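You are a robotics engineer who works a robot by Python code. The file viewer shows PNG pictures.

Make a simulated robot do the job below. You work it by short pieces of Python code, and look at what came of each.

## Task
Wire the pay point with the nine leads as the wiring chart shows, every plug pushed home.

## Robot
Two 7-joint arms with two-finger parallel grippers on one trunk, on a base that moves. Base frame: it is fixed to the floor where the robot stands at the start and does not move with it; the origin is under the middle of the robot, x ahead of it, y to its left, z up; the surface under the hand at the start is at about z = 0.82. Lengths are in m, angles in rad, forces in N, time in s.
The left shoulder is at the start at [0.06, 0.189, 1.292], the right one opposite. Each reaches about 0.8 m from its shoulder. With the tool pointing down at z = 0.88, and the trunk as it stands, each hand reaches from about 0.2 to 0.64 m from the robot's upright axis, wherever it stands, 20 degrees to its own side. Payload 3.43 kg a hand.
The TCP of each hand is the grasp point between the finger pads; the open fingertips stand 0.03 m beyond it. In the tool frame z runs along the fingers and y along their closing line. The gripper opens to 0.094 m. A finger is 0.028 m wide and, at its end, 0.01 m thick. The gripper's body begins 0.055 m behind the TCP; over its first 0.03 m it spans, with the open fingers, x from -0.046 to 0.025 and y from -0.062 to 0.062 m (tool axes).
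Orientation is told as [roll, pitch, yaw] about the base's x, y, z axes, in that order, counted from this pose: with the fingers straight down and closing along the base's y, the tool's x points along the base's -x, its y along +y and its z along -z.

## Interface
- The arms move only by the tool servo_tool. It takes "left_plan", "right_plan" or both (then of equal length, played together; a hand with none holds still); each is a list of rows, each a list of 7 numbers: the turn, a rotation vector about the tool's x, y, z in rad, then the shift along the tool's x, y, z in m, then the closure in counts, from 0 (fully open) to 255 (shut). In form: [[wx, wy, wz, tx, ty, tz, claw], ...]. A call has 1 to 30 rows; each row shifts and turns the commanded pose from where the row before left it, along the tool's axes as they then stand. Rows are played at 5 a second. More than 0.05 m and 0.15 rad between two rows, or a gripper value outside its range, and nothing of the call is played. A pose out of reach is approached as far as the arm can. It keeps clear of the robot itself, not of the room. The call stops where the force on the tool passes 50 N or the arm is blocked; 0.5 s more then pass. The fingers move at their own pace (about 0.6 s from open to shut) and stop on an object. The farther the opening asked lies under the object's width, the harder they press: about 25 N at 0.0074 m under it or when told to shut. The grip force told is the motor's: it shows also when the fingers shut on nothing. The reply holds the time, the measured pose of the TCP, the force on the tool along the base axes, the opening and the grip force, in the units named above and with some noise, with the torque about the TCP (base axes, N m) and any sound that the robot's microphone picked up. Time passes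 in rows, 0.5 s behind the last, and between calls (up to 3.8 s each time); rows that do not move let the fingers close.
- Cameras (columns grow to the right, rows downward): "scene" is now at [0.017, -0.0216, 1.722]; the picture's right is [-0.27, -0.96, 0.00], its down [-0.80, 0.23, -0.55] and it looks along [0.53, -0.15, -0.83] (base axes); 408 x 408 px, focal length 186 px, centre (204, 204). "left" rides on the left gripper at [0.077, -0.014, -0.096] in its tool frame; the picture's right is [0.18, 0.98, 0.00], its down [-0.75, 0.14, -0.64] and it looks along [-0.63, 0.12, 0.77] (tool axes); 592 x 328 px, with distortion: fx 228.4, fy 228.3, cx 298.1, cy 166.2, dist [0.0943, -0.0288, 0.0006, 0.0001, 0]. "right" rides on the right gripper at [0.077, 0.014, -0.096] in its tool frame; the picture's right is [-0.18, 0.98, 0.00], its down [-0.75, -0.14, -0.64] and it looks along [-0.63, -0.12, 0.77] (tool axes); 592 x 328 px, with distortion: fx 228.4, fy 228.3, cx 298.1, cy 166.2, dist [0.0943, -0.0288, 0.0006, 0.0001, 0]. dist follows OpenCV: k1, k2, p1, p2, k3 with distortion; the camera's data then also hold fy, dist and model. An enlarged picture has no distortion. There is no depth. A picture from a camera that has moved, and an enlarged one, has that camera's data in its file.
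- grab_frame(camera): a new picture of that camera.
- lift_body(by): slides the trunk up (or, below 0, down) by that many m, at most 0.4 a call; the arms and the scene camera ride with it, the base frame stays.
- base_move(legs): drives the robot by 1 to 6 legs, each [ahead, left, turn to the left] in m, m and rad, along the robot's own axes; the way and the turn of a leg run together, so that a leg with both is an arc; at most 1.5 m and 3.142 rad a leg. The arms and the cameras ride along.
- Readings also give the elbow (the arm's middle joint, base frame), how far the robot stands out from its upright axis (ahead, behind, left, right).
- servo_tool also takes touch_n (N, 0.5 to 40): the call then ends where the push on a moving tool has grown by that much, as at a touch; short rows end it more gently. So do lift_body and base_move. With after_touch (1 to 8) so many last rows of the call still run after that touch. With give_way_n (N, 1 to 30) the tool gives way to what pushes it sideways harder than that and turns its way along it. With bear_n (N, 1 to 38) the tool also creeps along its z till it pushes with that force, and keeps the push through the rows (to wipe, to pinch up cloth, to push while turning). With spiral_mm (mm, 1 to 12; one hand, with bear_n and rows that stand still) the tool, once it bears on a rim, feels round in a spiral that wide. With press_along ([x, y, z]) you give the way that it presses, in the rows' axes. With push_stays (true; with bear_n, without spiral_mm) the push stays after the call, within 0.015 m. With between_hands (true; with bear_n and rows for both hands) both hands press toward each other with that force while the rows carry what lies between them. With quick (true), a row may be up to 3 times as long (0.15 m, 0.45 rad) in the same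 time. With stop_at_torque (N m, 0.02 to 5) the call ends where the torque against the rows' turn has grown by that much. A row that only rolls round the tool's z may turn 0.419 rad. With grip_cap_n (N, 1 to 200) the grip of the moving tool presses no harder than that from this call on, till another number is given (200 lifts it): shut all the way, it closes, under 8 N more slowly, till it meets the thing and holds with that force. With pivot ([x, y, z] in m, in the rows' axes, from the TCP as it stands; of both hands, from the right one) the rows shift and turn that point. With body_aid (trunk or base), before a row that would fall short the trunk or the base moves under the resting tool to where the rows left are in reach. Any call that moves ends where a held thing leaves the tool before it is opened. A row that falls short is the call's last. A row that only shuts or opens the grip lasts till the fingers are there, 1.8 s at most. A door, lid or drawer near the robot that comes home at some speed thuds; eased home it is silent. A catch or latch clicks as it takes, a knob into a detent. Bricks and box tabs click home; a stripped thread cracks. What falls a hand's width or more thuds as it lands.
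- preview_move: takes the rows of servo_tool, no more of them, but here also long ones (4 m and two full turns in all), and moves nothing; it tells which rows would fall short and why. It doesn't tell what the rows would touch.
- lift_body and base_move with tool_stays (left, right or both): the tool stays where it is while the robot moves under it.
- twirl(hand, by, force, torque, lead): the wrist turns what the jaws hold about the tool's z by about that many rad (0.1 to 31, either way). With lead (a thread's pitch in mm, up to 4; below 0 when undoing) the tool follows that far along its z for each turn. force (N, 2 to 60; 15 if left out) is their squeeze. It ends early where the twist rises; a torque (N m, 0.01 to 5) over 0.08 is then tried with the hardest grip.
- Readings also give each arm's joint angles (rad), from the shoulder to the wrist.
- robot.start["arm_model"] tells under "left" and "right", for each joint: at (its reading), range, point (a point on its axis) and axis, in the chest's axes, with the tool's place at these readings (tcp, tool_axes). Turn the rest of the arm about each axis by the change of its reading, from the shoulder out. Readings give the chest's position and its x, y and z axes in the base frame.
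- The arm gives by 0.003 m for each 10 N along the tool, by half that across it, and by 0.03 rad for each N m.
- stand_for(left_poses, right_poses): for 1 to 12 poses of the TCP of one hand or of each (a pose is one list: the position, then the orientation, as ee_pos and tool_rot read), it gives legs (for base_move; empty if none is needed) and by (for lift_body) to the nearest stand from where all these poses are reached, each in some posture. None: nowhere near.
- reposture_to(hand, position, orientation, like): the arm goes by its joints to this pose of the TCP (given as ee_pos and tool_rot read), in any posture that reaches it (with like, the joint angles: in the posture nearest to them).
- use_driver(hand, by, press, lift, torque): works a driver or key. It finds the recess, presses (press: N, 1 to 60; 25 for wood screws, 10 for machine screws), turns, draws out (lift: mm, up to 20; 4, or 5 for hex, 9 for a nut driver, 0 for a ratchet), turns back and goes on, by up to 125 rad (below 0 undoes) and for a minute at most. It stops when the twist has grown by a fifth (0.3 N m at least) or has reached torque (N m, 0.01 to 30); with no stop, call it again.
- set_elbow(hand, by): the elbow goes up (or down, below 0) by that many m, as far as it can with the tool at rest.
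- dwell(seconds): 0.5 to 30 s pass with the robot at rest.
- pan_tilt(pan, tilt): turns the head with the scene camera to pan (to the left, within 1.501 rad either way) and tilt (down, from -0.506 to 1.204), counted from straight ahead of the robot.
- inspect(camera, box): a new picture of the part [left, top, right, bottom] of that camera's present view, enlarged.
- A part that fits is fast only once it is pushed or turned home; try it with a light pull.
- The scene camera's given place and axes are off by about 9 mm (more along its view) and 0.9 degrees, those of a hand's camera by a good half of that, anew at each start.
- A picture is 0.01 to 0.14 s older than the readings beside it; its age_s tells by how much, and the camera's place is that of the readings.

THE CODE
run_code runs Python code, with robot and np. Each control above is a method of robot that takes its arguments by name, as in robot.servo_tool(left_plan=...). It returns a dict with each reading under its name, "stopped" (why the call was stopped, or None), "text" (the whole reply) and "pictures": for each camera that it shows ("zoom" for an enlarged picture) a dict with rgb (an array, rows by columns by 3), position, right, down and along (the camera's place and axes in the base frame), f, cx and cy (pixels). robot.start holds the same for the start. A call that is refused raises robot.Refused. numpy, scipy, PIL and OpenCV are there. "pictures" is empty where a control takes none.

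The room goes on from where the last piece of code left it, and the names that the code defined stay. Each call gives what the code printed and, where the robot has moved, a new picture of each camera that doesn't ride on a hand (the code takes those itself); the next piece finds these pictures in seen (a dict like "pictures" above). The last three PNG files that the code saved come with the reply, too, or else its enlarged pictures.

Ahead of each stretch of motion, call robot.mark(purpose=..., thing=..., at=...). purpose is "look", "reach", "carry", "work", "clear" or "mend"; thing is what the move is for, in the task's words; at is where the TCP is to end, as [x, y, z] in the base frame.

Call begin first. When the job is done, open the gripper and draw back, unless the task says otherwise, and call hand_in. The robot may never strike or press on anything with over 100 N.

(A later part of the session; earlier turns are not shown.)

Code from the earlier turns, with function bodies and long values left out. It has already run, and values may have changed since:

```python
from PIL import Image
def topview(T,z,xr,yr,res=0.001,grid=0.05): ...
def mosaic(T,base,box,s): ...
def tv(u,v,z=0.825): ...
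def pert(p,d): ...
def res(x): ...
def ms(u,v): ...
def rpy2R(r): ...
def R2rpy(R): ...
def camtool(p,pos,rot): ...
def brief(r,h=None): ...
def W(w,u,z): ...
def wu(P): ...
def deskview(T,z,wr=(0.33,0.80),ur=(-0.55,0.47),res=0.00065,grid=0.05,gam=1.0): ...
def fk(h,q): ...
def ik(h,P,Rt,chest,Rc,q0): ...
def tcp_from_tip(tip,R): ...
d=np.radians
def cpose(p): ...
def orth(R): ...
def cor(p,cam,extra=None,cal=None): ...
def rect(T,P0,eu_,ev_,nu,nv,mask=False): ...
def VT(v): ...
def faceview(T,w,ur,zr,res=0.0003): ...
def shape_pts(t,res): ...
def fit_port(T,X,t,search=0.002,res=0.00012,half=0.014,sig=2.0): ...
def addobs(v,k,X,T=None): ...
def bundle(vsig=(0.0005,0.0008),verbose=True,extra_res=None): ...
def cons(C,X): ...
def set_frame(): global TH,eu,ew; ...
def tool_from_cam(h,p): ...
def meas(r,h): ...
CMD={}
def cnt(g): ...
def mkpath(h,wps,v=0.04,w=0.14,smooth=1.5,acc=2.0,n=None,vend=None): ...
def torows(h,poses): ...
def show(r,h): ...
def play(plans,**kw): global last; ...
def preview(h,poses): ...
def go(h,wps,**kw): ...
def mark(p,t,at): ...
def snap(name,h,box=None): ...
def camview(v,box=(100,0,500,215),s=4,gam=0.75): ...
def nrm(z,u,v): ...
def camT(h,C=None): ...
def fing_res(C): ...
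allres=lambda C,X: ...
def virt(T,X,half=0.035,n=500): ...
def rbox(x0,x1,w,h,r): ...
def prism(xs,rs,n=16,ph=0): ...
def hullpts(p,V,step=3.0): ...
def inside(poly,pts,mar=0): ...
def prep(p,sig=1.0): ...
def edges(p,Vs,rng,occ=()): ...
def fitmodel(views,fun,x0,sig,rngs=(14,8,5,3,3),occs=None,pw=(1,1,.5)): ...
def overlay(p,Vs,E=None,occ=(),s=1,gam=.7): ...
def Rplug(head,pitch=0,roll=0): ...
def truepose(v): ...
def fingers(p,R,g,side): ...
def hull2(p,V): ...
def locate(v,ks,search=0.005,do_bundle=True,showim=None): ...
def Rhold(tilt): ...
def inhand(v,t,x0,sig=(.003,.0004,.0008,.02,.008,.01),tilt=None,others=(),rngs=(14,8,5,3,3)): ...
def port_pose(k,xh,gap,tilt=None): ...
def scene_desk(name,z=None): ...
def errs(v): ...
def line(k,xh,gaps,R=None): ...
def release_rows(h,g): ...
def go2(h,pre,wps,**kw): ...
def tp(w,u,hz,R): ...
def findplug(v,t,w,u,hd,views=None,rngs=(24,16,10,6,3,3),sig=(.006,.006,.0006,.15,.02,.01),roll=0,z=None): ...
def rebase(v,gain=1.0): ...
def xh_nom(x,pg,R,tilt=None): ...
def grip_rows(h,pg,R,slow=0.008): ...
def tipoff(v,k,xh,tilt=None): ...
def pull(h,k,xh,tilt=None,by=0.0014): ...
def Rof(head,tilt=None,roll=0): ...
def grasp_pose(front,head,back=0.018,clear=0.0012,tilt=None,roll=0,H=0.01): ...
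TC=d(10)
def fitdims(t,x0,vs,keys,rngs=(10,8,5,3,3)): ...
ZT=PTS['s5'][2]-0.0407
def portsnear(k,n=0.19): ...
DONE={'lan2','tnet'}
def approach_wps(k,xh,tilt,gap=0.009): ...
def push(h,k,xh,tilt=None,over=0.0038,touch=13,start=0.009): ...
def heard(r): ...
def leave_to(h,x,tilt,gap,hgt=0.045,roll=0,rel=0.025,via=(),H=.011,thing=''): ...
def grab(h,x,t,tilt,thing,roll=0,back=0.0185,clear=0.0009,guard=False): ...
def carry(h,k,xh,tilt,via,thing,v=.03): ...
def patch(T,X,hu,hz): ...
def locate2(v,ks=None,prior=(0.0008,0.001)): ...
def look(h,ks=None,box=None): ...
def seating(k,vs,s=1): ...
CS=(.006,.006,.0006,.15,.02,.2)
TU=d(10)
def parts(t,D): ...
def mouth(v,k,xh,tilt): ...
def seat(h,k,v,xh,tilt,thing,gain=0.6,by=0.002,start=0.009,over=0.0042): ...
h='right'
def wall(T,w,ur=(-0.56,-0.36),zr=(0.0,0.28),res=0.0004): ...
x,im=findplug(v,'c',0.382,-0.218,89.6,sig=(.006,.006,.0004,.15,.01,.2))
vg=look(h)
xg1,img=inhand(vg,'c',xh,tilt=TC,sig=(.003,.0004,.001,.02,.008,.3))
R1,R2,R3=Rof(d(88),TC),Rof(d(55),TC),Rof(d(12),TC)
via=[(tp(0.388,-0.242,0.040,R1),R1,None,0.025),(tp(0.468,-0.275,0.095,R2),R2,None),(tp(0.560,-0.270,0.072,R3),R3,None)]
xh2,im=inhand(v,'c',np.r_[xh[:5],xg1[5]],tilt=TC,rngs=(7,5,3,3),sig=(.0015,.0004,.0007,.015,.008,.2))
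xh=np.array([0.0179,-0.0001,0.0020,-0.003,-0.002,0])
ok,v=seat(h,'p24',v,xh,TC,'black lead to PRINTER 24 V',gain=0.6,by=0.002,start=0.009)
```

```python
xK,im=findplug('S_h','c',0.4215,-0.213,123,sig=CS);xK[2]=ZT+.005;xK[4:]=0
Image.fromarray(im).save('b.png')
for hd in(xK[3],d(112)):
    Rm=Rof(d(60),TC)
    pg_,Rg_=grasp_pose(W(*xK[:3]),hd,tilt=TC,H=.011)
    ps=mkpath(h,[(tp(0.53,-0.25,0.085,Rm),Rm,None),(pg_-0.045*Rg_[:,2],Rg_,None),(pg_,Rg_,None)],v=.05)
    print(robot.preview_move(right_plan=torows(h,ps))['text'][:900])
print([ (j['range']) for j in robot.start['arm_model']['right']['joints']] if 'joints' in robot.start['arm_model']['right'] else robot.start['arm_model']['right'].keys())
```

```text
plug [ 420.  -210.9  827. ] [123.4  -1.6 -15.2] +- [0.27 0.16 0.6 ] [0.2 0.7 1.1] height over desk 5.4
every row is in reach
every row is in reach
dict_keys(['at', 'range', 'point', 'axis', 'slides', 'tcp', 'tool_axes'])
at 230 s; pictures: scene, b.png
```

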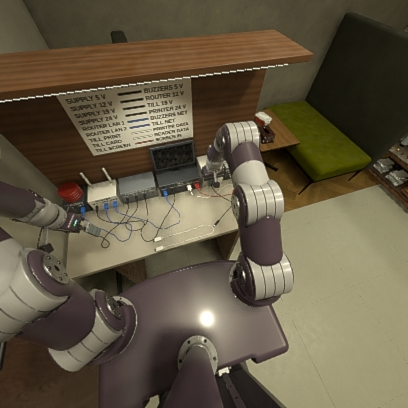

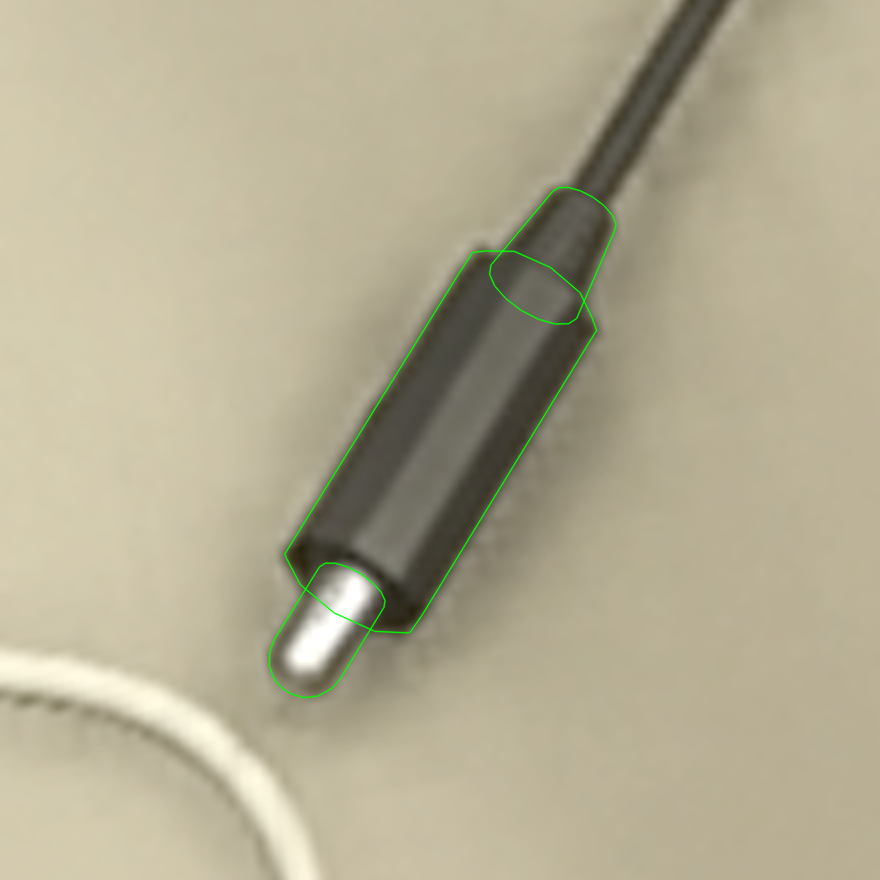

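```python
Rm=Rof(d(58),TC)
r=leave_to(h,xK,TC,0.022,rel=0.022,via=[(tp(0.530,-0.248,0.085,Rm),Rm,None)],H=.011,thing='black lead, plug for SUPPLY 24 V')
v=look(h)
x,im=findplug(v,'c',xK[0],xK[1],np.degrees(xK[3]),sig=(.006,.006,.0004,.15,.01,.2))
Image.fromarray(im).save('b.png');Image.fromarray(camview(v)).save('a.png');Image.fromarray(scene_desk('S_i')).save('c.png')
```

```text
rows 21
t=235.0 right stop=None tip(wuz)=[ 434.5 -232.8  868. ] err=[ 0.3 -0.3 -1.4] roterr=[ 0. -2.  1.] F(wuz)=[-0.8 -0.7 -0.7] M=[ 0.01 -0.01 -0.02] gap=0.0215 grip=0.1 q=[ 0.17  0.48  0.52  1.85  0.3   0.42 -2.64]
   >> right joints allow a turn about the tool's z of: [5.585, -0.349]
no landmarks
true-cmd [-3.1   0.13 -0.87] [ 0.2 -2.2 -0. ]
plug [ 417.7 -211.7  827.3] [122.8   0.2 -18.1] +- [0.15 0.28 0.36] [0.2 0.5 4.1] height over desk 5.6
at 235 s; pictures: scene, b.png, a.png, c.png
```

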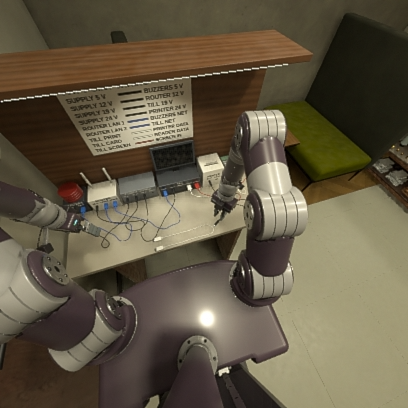

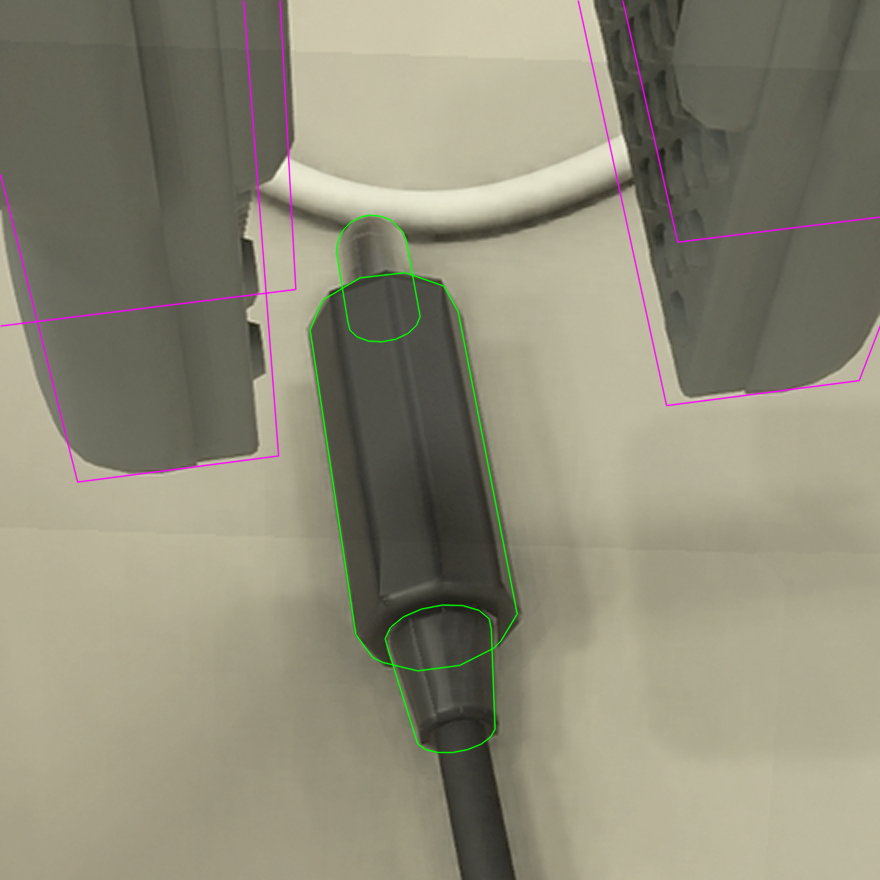

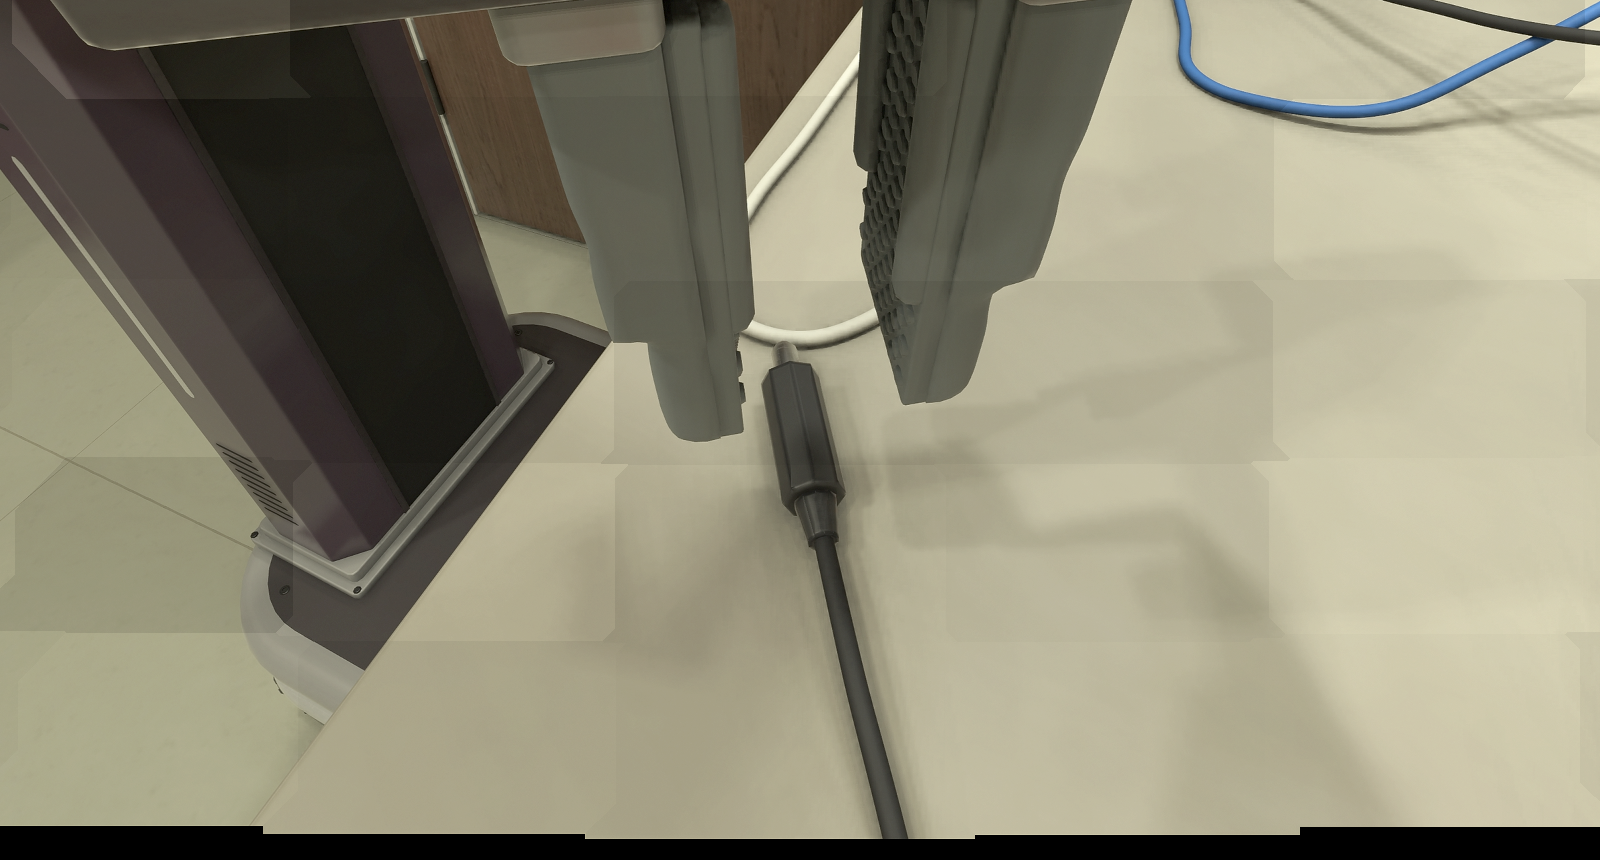

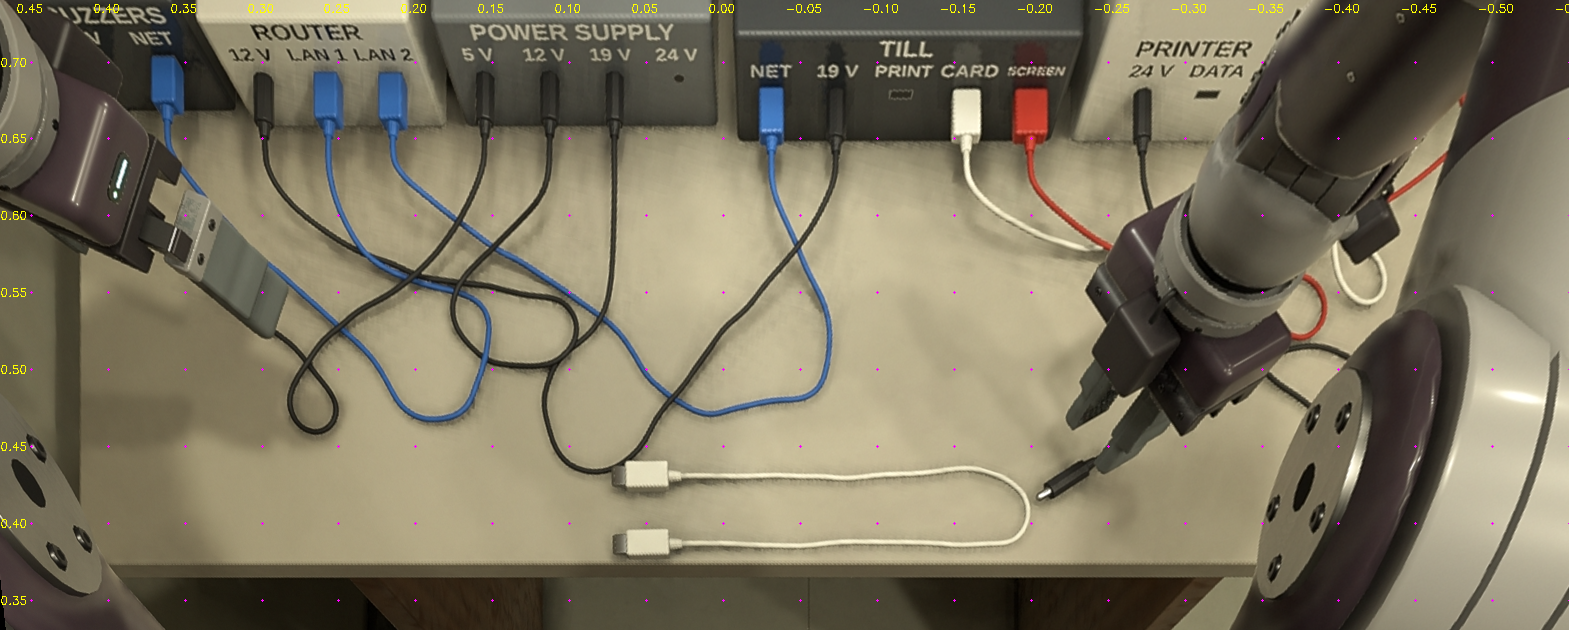

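```python
sh=W(-0.0032,0.0003,-0.0001)
CMD[h]=(CMD[h][0]+sh,CMD[h][1])
pg,Rg,xh=grab(h,x,'c',TC,'black lead, plug for SUPPLY 24 V',clear=0.0011,guard=True)
vg=look(h);xg1,img=inhand(vg,'c',xh,tilt=TC,sig=(.003,.0004,.001,.02,.008,.3));print(xh*1000)
CMD[h]=(CMD[h][0]-sh,CMD[h][1])
xh=np.array([0.0182,0,0.0018,0,0,0])
R1,R2,R3=Rof(d(116),TC),Rof(d(72),TC),Rof(d(18),TC)
via=[(tp(0.436,-0.218,0.036,R1),R1,None,0.025),(tp(0.500,-0.115,0.085,R2),R2,None),(tp(0.572,0.010,0.074,R3),R3,None)]
P,Rp=port_pose('s24',xh,0.009,TC)
preview(h,mkpath(h,via+[(P,Rp,None)],v=.05))
Image.fromarray(img).save('b.png');Image.fromarray(camview(vg)).save('a.png')
if abs(xg1[2]-0.002)<0.0015 and abs(xg1[0]-0.018)<0.003:
    r=carry(h,'s24',xh,TC,via,'black lead to SUPPLY 24 V',v=.035)
    v=look(h)
    xh2,im=inhand(v,'c',np.r_[xh[:5],xg1[5]],tilt=TC,rngs=(7,5,3,3),sig=(.0015,.0004,.0007,.015,.008,.2));e=tipoff(v,'s24',np.r_[xh2[:5],0],TC)
    Image.fromarray(np.hstack([img,im])).save('b.png');Image.fromarray(camview(v)).save('a.png');Image.fromarray(scene_desk('S_j')).save('c.png')
```

```text
t=237.2 right stop=None tip(wuz)=[ 430.  -226.7  824.1] err=[ 2.3  0.6 -1.1] roterr=[0. 1. 1.] F(wuz)=[-0.1  0.8 -0.6] M=[-0.02  0.02 -0.03] gap=0.0215 grip=0.0 q=[ 0.15  0.57  0.6   1.78  0.4   0.33 -2.71]
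   >> right joints allow a turn about the tool's z of: [5.76, -0.349]
t=237.8 right stop=None tip(wuz)=[ 429.8 -226.2  825.8] err=[2.2 1.2 0.6] roterr=[-0.  2.  2.] F(wuz)=[-0.4  0.6  1.2] M=[-0.01  0.02  0.02] gap=0.0101 grip=25.0 q=[ 0.15  0.58  0.59  1.78  0.39  0.34 -2.71]
   >> right joints allow a turn about the tool's z of: [5.76, -0.349]
no landmarks
true-cmd [ 1.63  0.05 -1.48] [0.7 1.4 0.3]
inhand [ 1.8050e+01  2.1000e-01  1.8800e+00 -2.0500e+00  1.5300e+00 -2.8449e+02] +- [ 0.74  0.18  0.83 17.25  4.67 51.86] front [ 419.3 -212.2  825.6]
[18.5        0.         2.0845673  0.         0.         0.       ]
preview: every row is in reach
t=242.5 right stop=None tip(wuz)=[622.2  26.4 859.7] err=[ 0.1  0.7 -0.7] roterr=[-4.  2. -7.] F(wuz)=[-0.9 -0.  -0.3] M=[0.01 0.03 0.03] gap=0.0101 grip=24.6 q=[-0.49  1.06  0.08  1.24 -0.14  0.61  0.58]
   >> right joints allow a turn about the tool's z of: [2.443, -3.491]
landmarks s5 s5 s12 s12 s19 s19 tnet tnet t19 t19 tprint tprint tcard tcard TPRINT rms 0.09 max 0.44 mm extra [-0.41  2.    0.7  -0.41 -0.12  0.67]
true-cmd [ 0.94  0.25 -0.42] [-2.9  3.8 -5.1]
inhand [ 1.8210e+01 -1.3000e-01  1.8300e+00 -2.5600e+00 -6.5300e+00 -3.7988e+02] +- [ 0.51  0.14  0.51 11.52  3.71 86.27] front [641.2  25.8 861.8]
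plug tip - port (mm) [-8.16 -0.19 -0.48] angles [-0.17  0.07 -0.67]
at 242 s; pictures: scene, b.png, a.png, c.png
```

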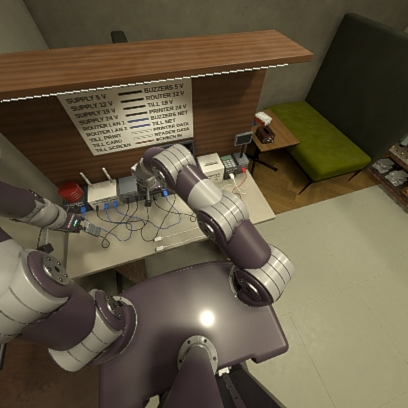

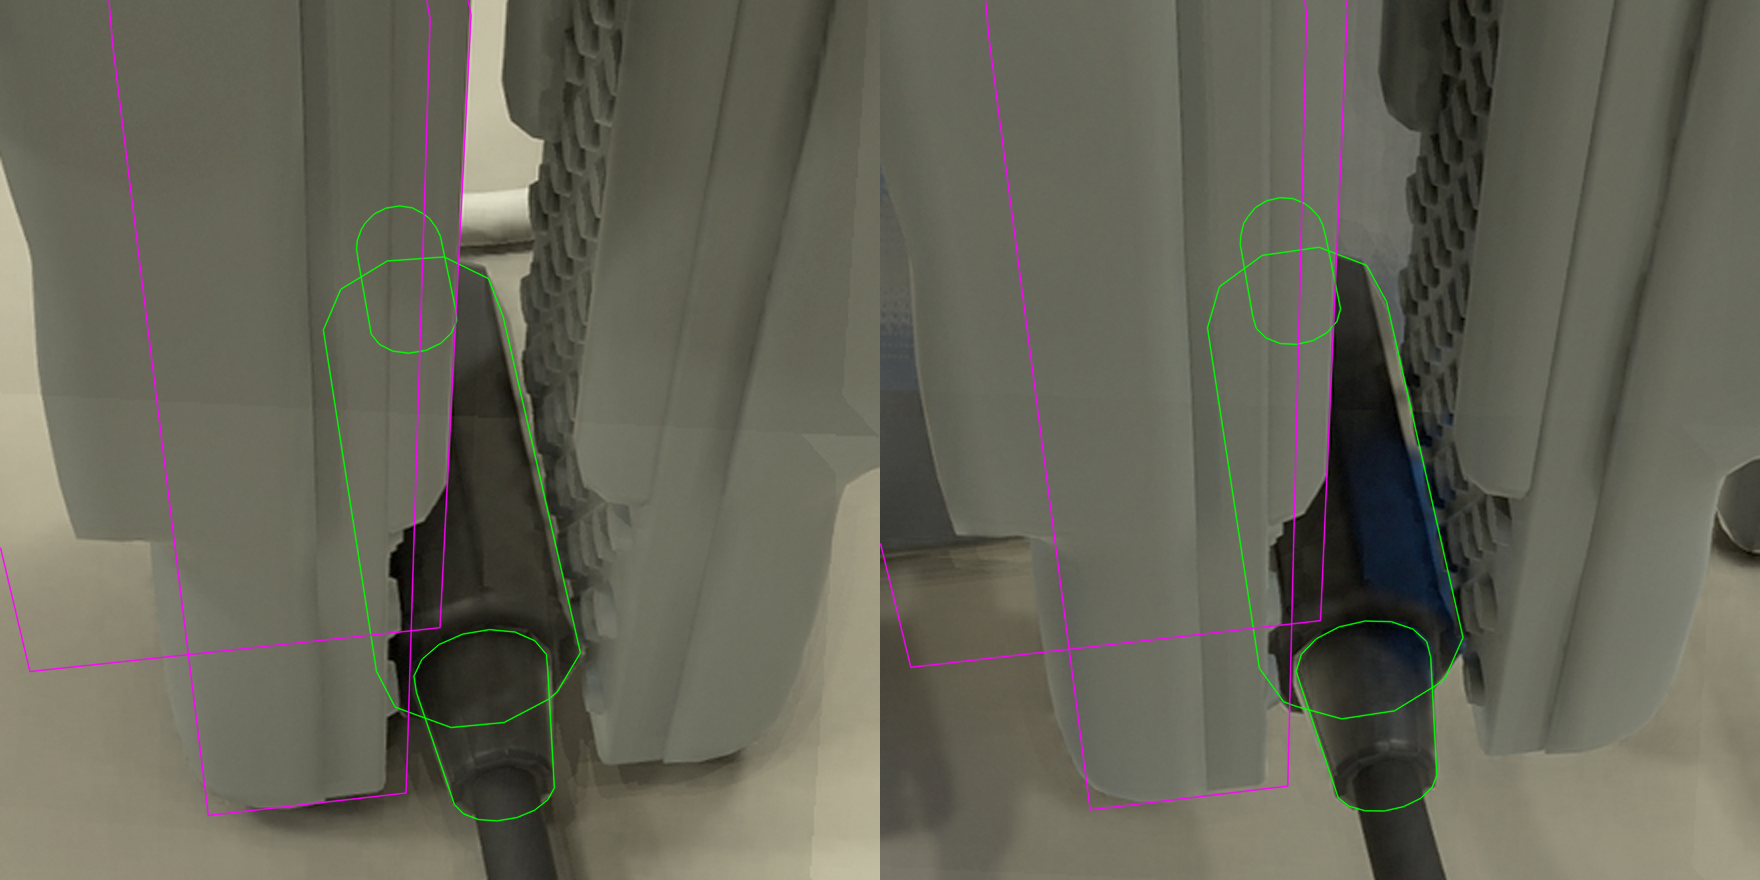

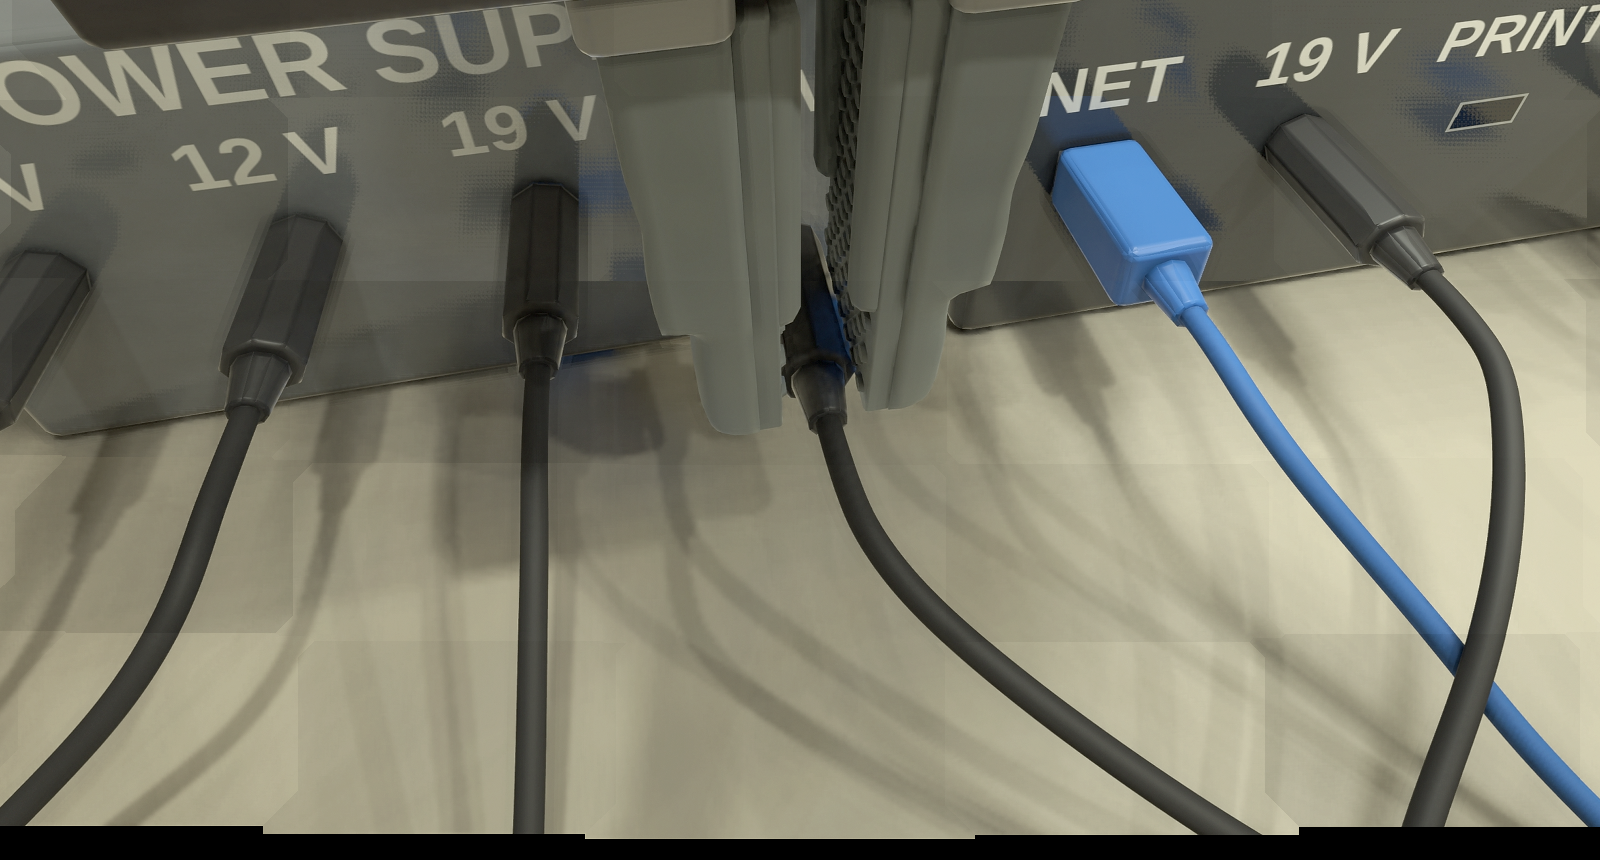

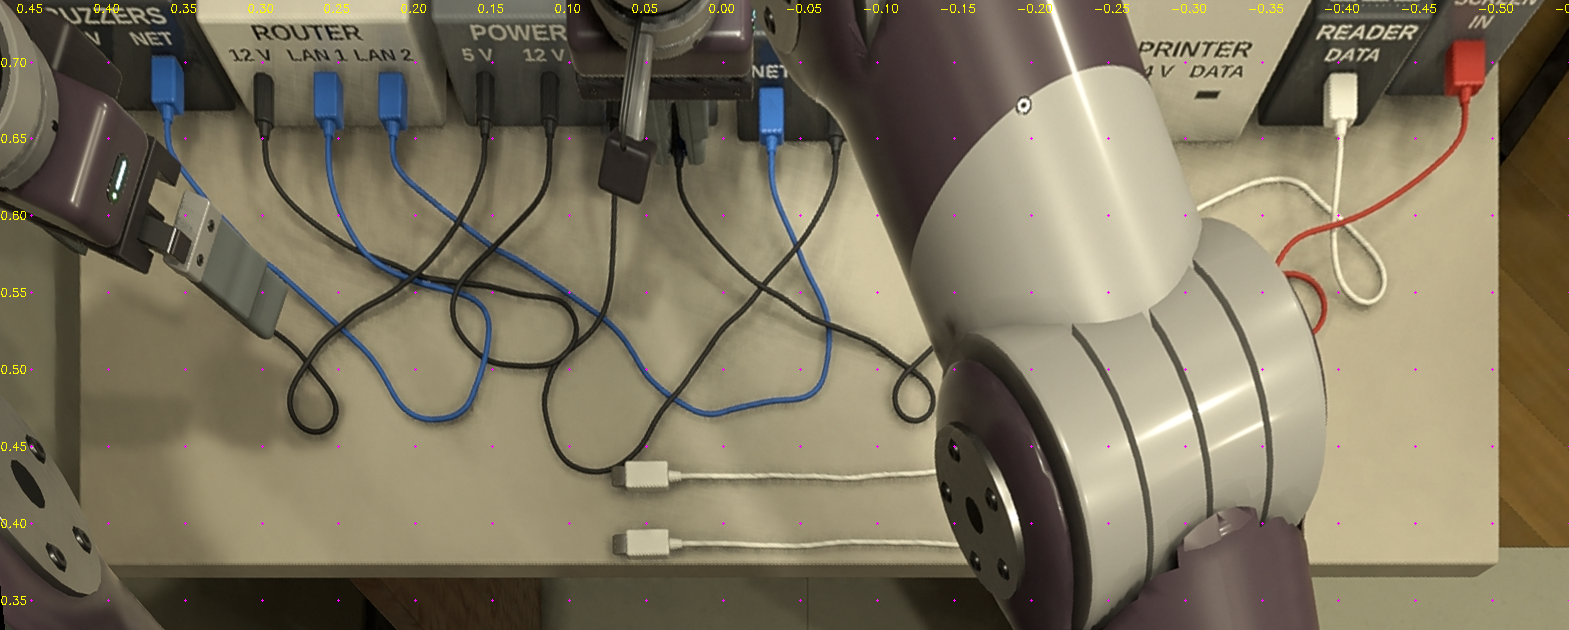

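```python
xh=np.array([0.0182,-0.0001,0.0018,-0.001,-0.003,0])
ok,v=seat(h,'s24',v,xh,TC,'black lead to SUPPLY 24 V',gain=0.6,by=0.0026,start=0.009)
print(ok,DONE)
Image.fromarray(scene_desk('S_k')).save('c.png')
xa,im=findplug('S_k','u',0.430,0.063,90);xb,im2=findplug('S_k','u',0.387,0.063,90)
Image.fromarray(np.hstack([im,im2])).save('b.png')
```

```text
true-cmd [ 0.94  0.25 -0.42] [-2.9  3.8 -5.1]
t=245.2 right stop=None tip(wuz)=[639.2  26.5 860.8] err=[-4.9  0.8  0.4] roterr=[-6. 10. -3.] F(wuz)=[-11.7  -2.3   4.1] M=[-0.06  0.27 -0.04] gap=0.0102 grip=24.8 q=[-0.48  1.13  0.04  1.13 -0.12  0.69  0.53]
   >> right joints allow a turn about the tool's z of: [2.443, -3.491] | heard: snap
landmarks s5 s5 s12 s12 s19 s19 tnet tnet t19 t19 tprint tprint tcard tcard TPRINT rms 0.10 max 0.51 mm extra [ 0.55  1.01 -0.78 -0.2  -0.56  0.99]
true-cmd [-4.23 -0.04  0.11] [-6.8  7.6 -4.3]
plug tip - port (mm) [ 8.81 -0.37 -0.14] angles [-0.39  0.44 -0.24]
t=245.9 right stop=None tip(wuz)=[639.2  26.6 860.5] err=[ 0.9  0.7 -0. ] roterr=[-4. -8. -3.] F(wuz)=[ 4.  -2.4  0.4] M=[-0.06 -0.05 -0.06] gap=0.0102 grip=25.7 q=[-0.48  1.1   0.06  1.17 -0.13  0.64  0.55]
   >> right joints allow a turn about the tool's z of: [2.443, -3.491]
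mean force None
True {'lan2', 'b5', 's5', 's12', 'tcard', 'lan1', 'bnet', 'tnet', 's19', 'rdata', 't19', 'scr', 'p24', 'r12', 's24', 'tscr'}
plug [429.9  63.8 825.9] [90.8 -1.1 -0. ] +- [0.28 0.09 0.58] [0.5 1.  0.6] height over desk 4.2
plug [385.7  62.6 825.8] [91.3 -1.  -0. ] +- [0.24 0.1  0.58] [0.4 1.  0.6] height over desk 4.1
at 246 s; pictures: scene, a.png, c.png, b.png
```

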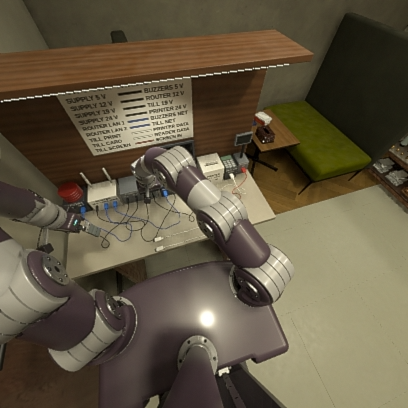

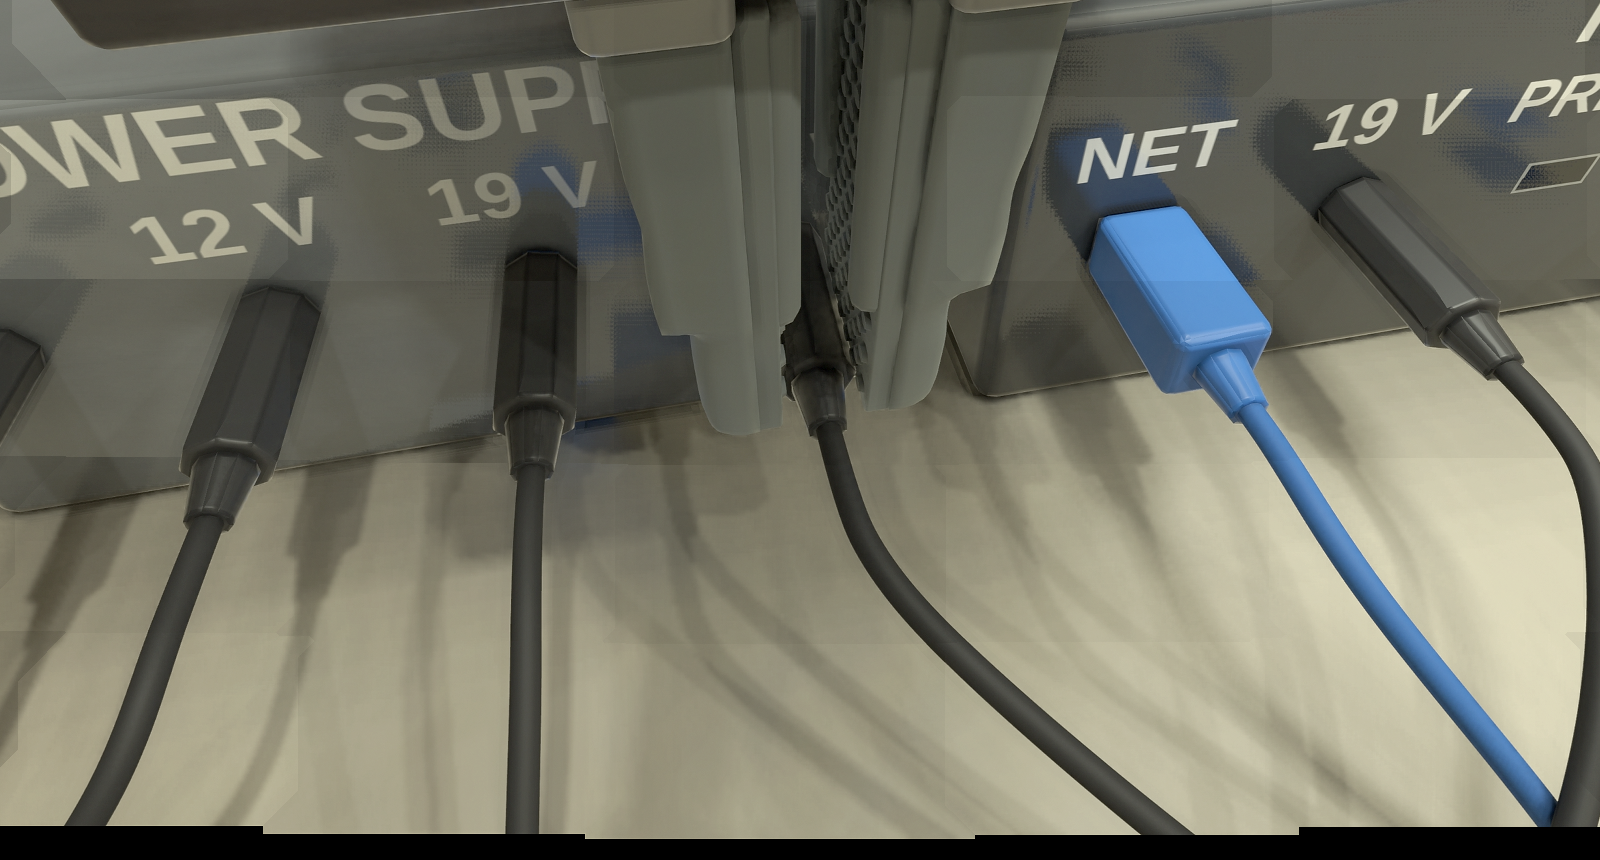

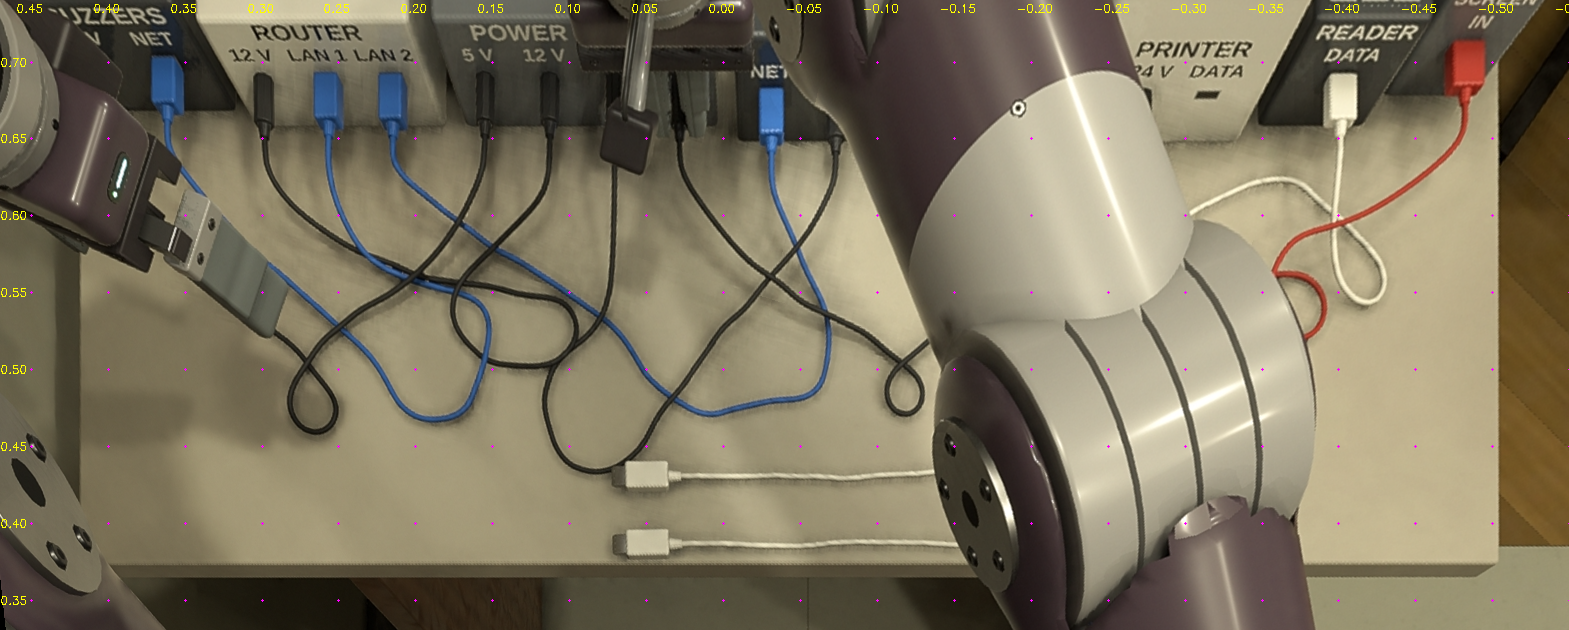

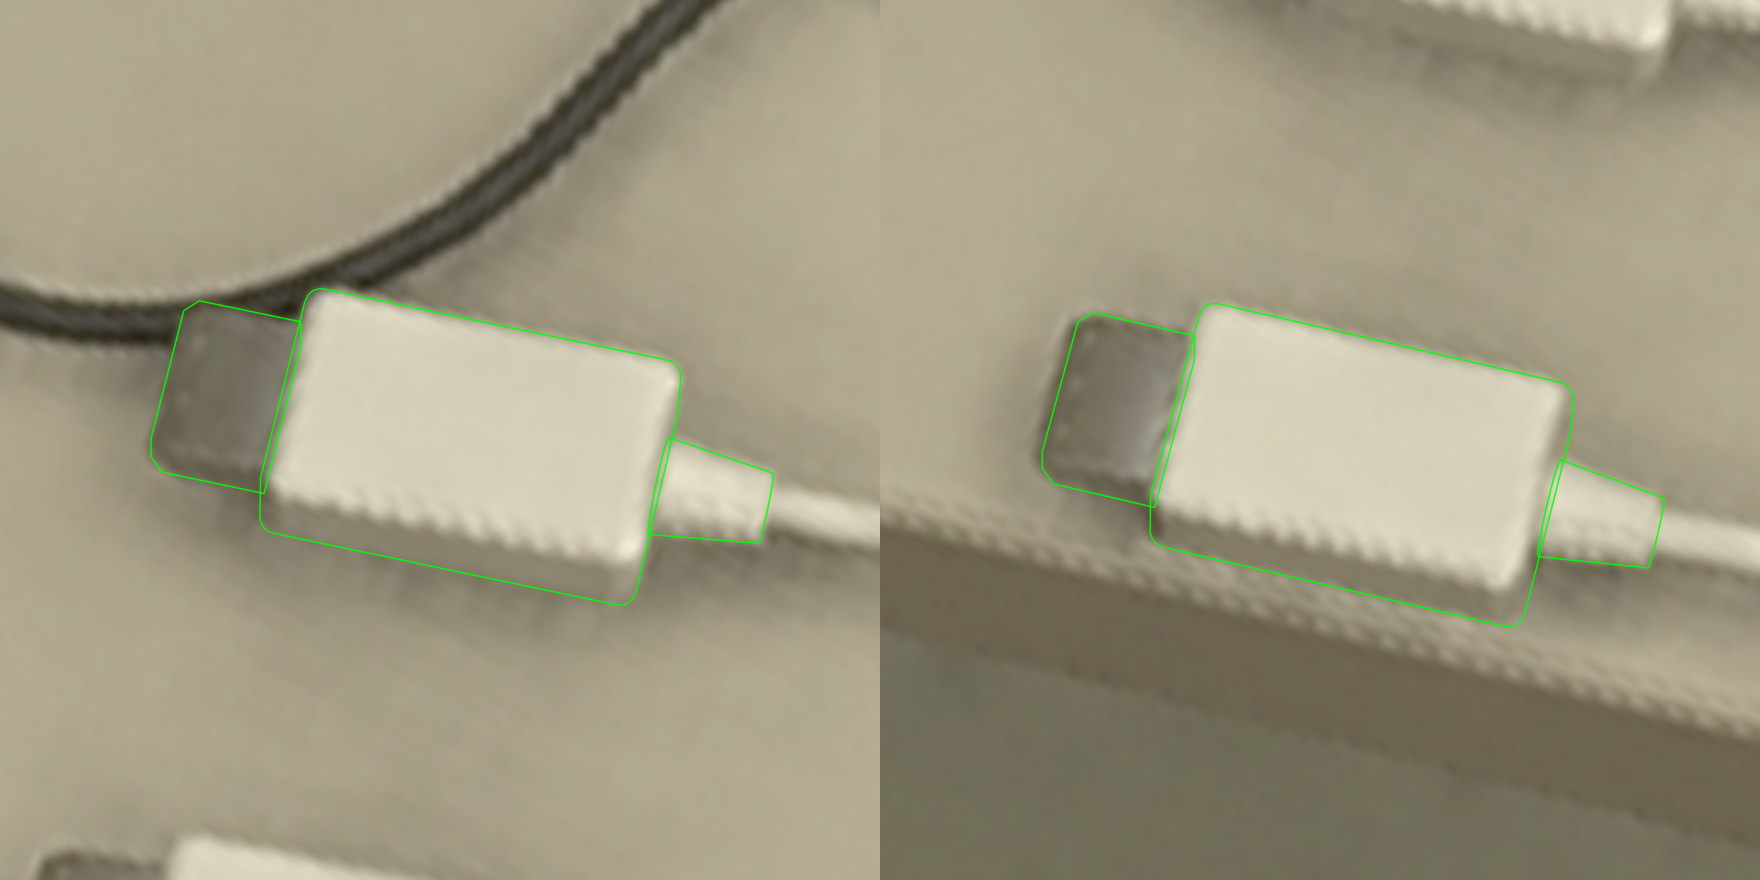

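```python
xb[4:]=0
Rm=Rof(d(44),TU)
pg_,Rg_=grasp_pose(W(*xb[:3]),xb[3],tilt=TU,H=.0086)
preview(h,mkpath(h,[(tp(0.52,0.03,0.095,Rm),Rm,None),(pg_-0.045*Rg_[:,2],Rg_,None),(pg_,Rg_,None)],v=.05))
r=leave_to(h,xb,TU,0.029,rel=0.020,via=[(tp(0.520,0.030,0.095,Rm),Rm,None)],H=.0086,thing='white lead, plug for PRINTER DATA')
v=look(h)
x,im=findplug(v,'u',xb[0],xb[1],np.degrees(xb[3]))
x2,im2=findplug(v,'u',xb[0],xb[1],np.degrees(xb[3]),sig=(.006,.006,.003,.15,.02,.01))
Image.fromarray(im).save('b.png');Image.fromarray(camview(v)).save('a.png')
```

```text
preview: every row is in reach
rows 17
t=250.8 right stop=None tip(wuz)=[386.4  37.1 868.8] err=[-0.1  0.3 -0.5] roterr=[-3. -5. -1.] F(wuz)=[0.  0.3 0.1] M=[0.01 0.05 0.01] gap=0.0285 grip=0.1 q=[-0.68  0.39  0.65  1.82  0.66  0.23 -1.59]
   >> right joints allow a turn about the tool's z of: [5.061, -1.745]
no landmarks
true-cmd [-2.    0.62  0.11] [-1.1 -1.9  0.4]
plug [384.   64.2 825.9] [90.8  0.6  0. ] +- [0.06 0.31 0.38] [0.2 0.5 0.5] height over desk 4.3
plug [384.   64.2 825.9] [90.8  0.6  0. ] +- [0.06 0.4  0.49] [0.2 0.5 0.5] height over desk 4.3
at 251 s; pictures: scene, b.png, a.png
```

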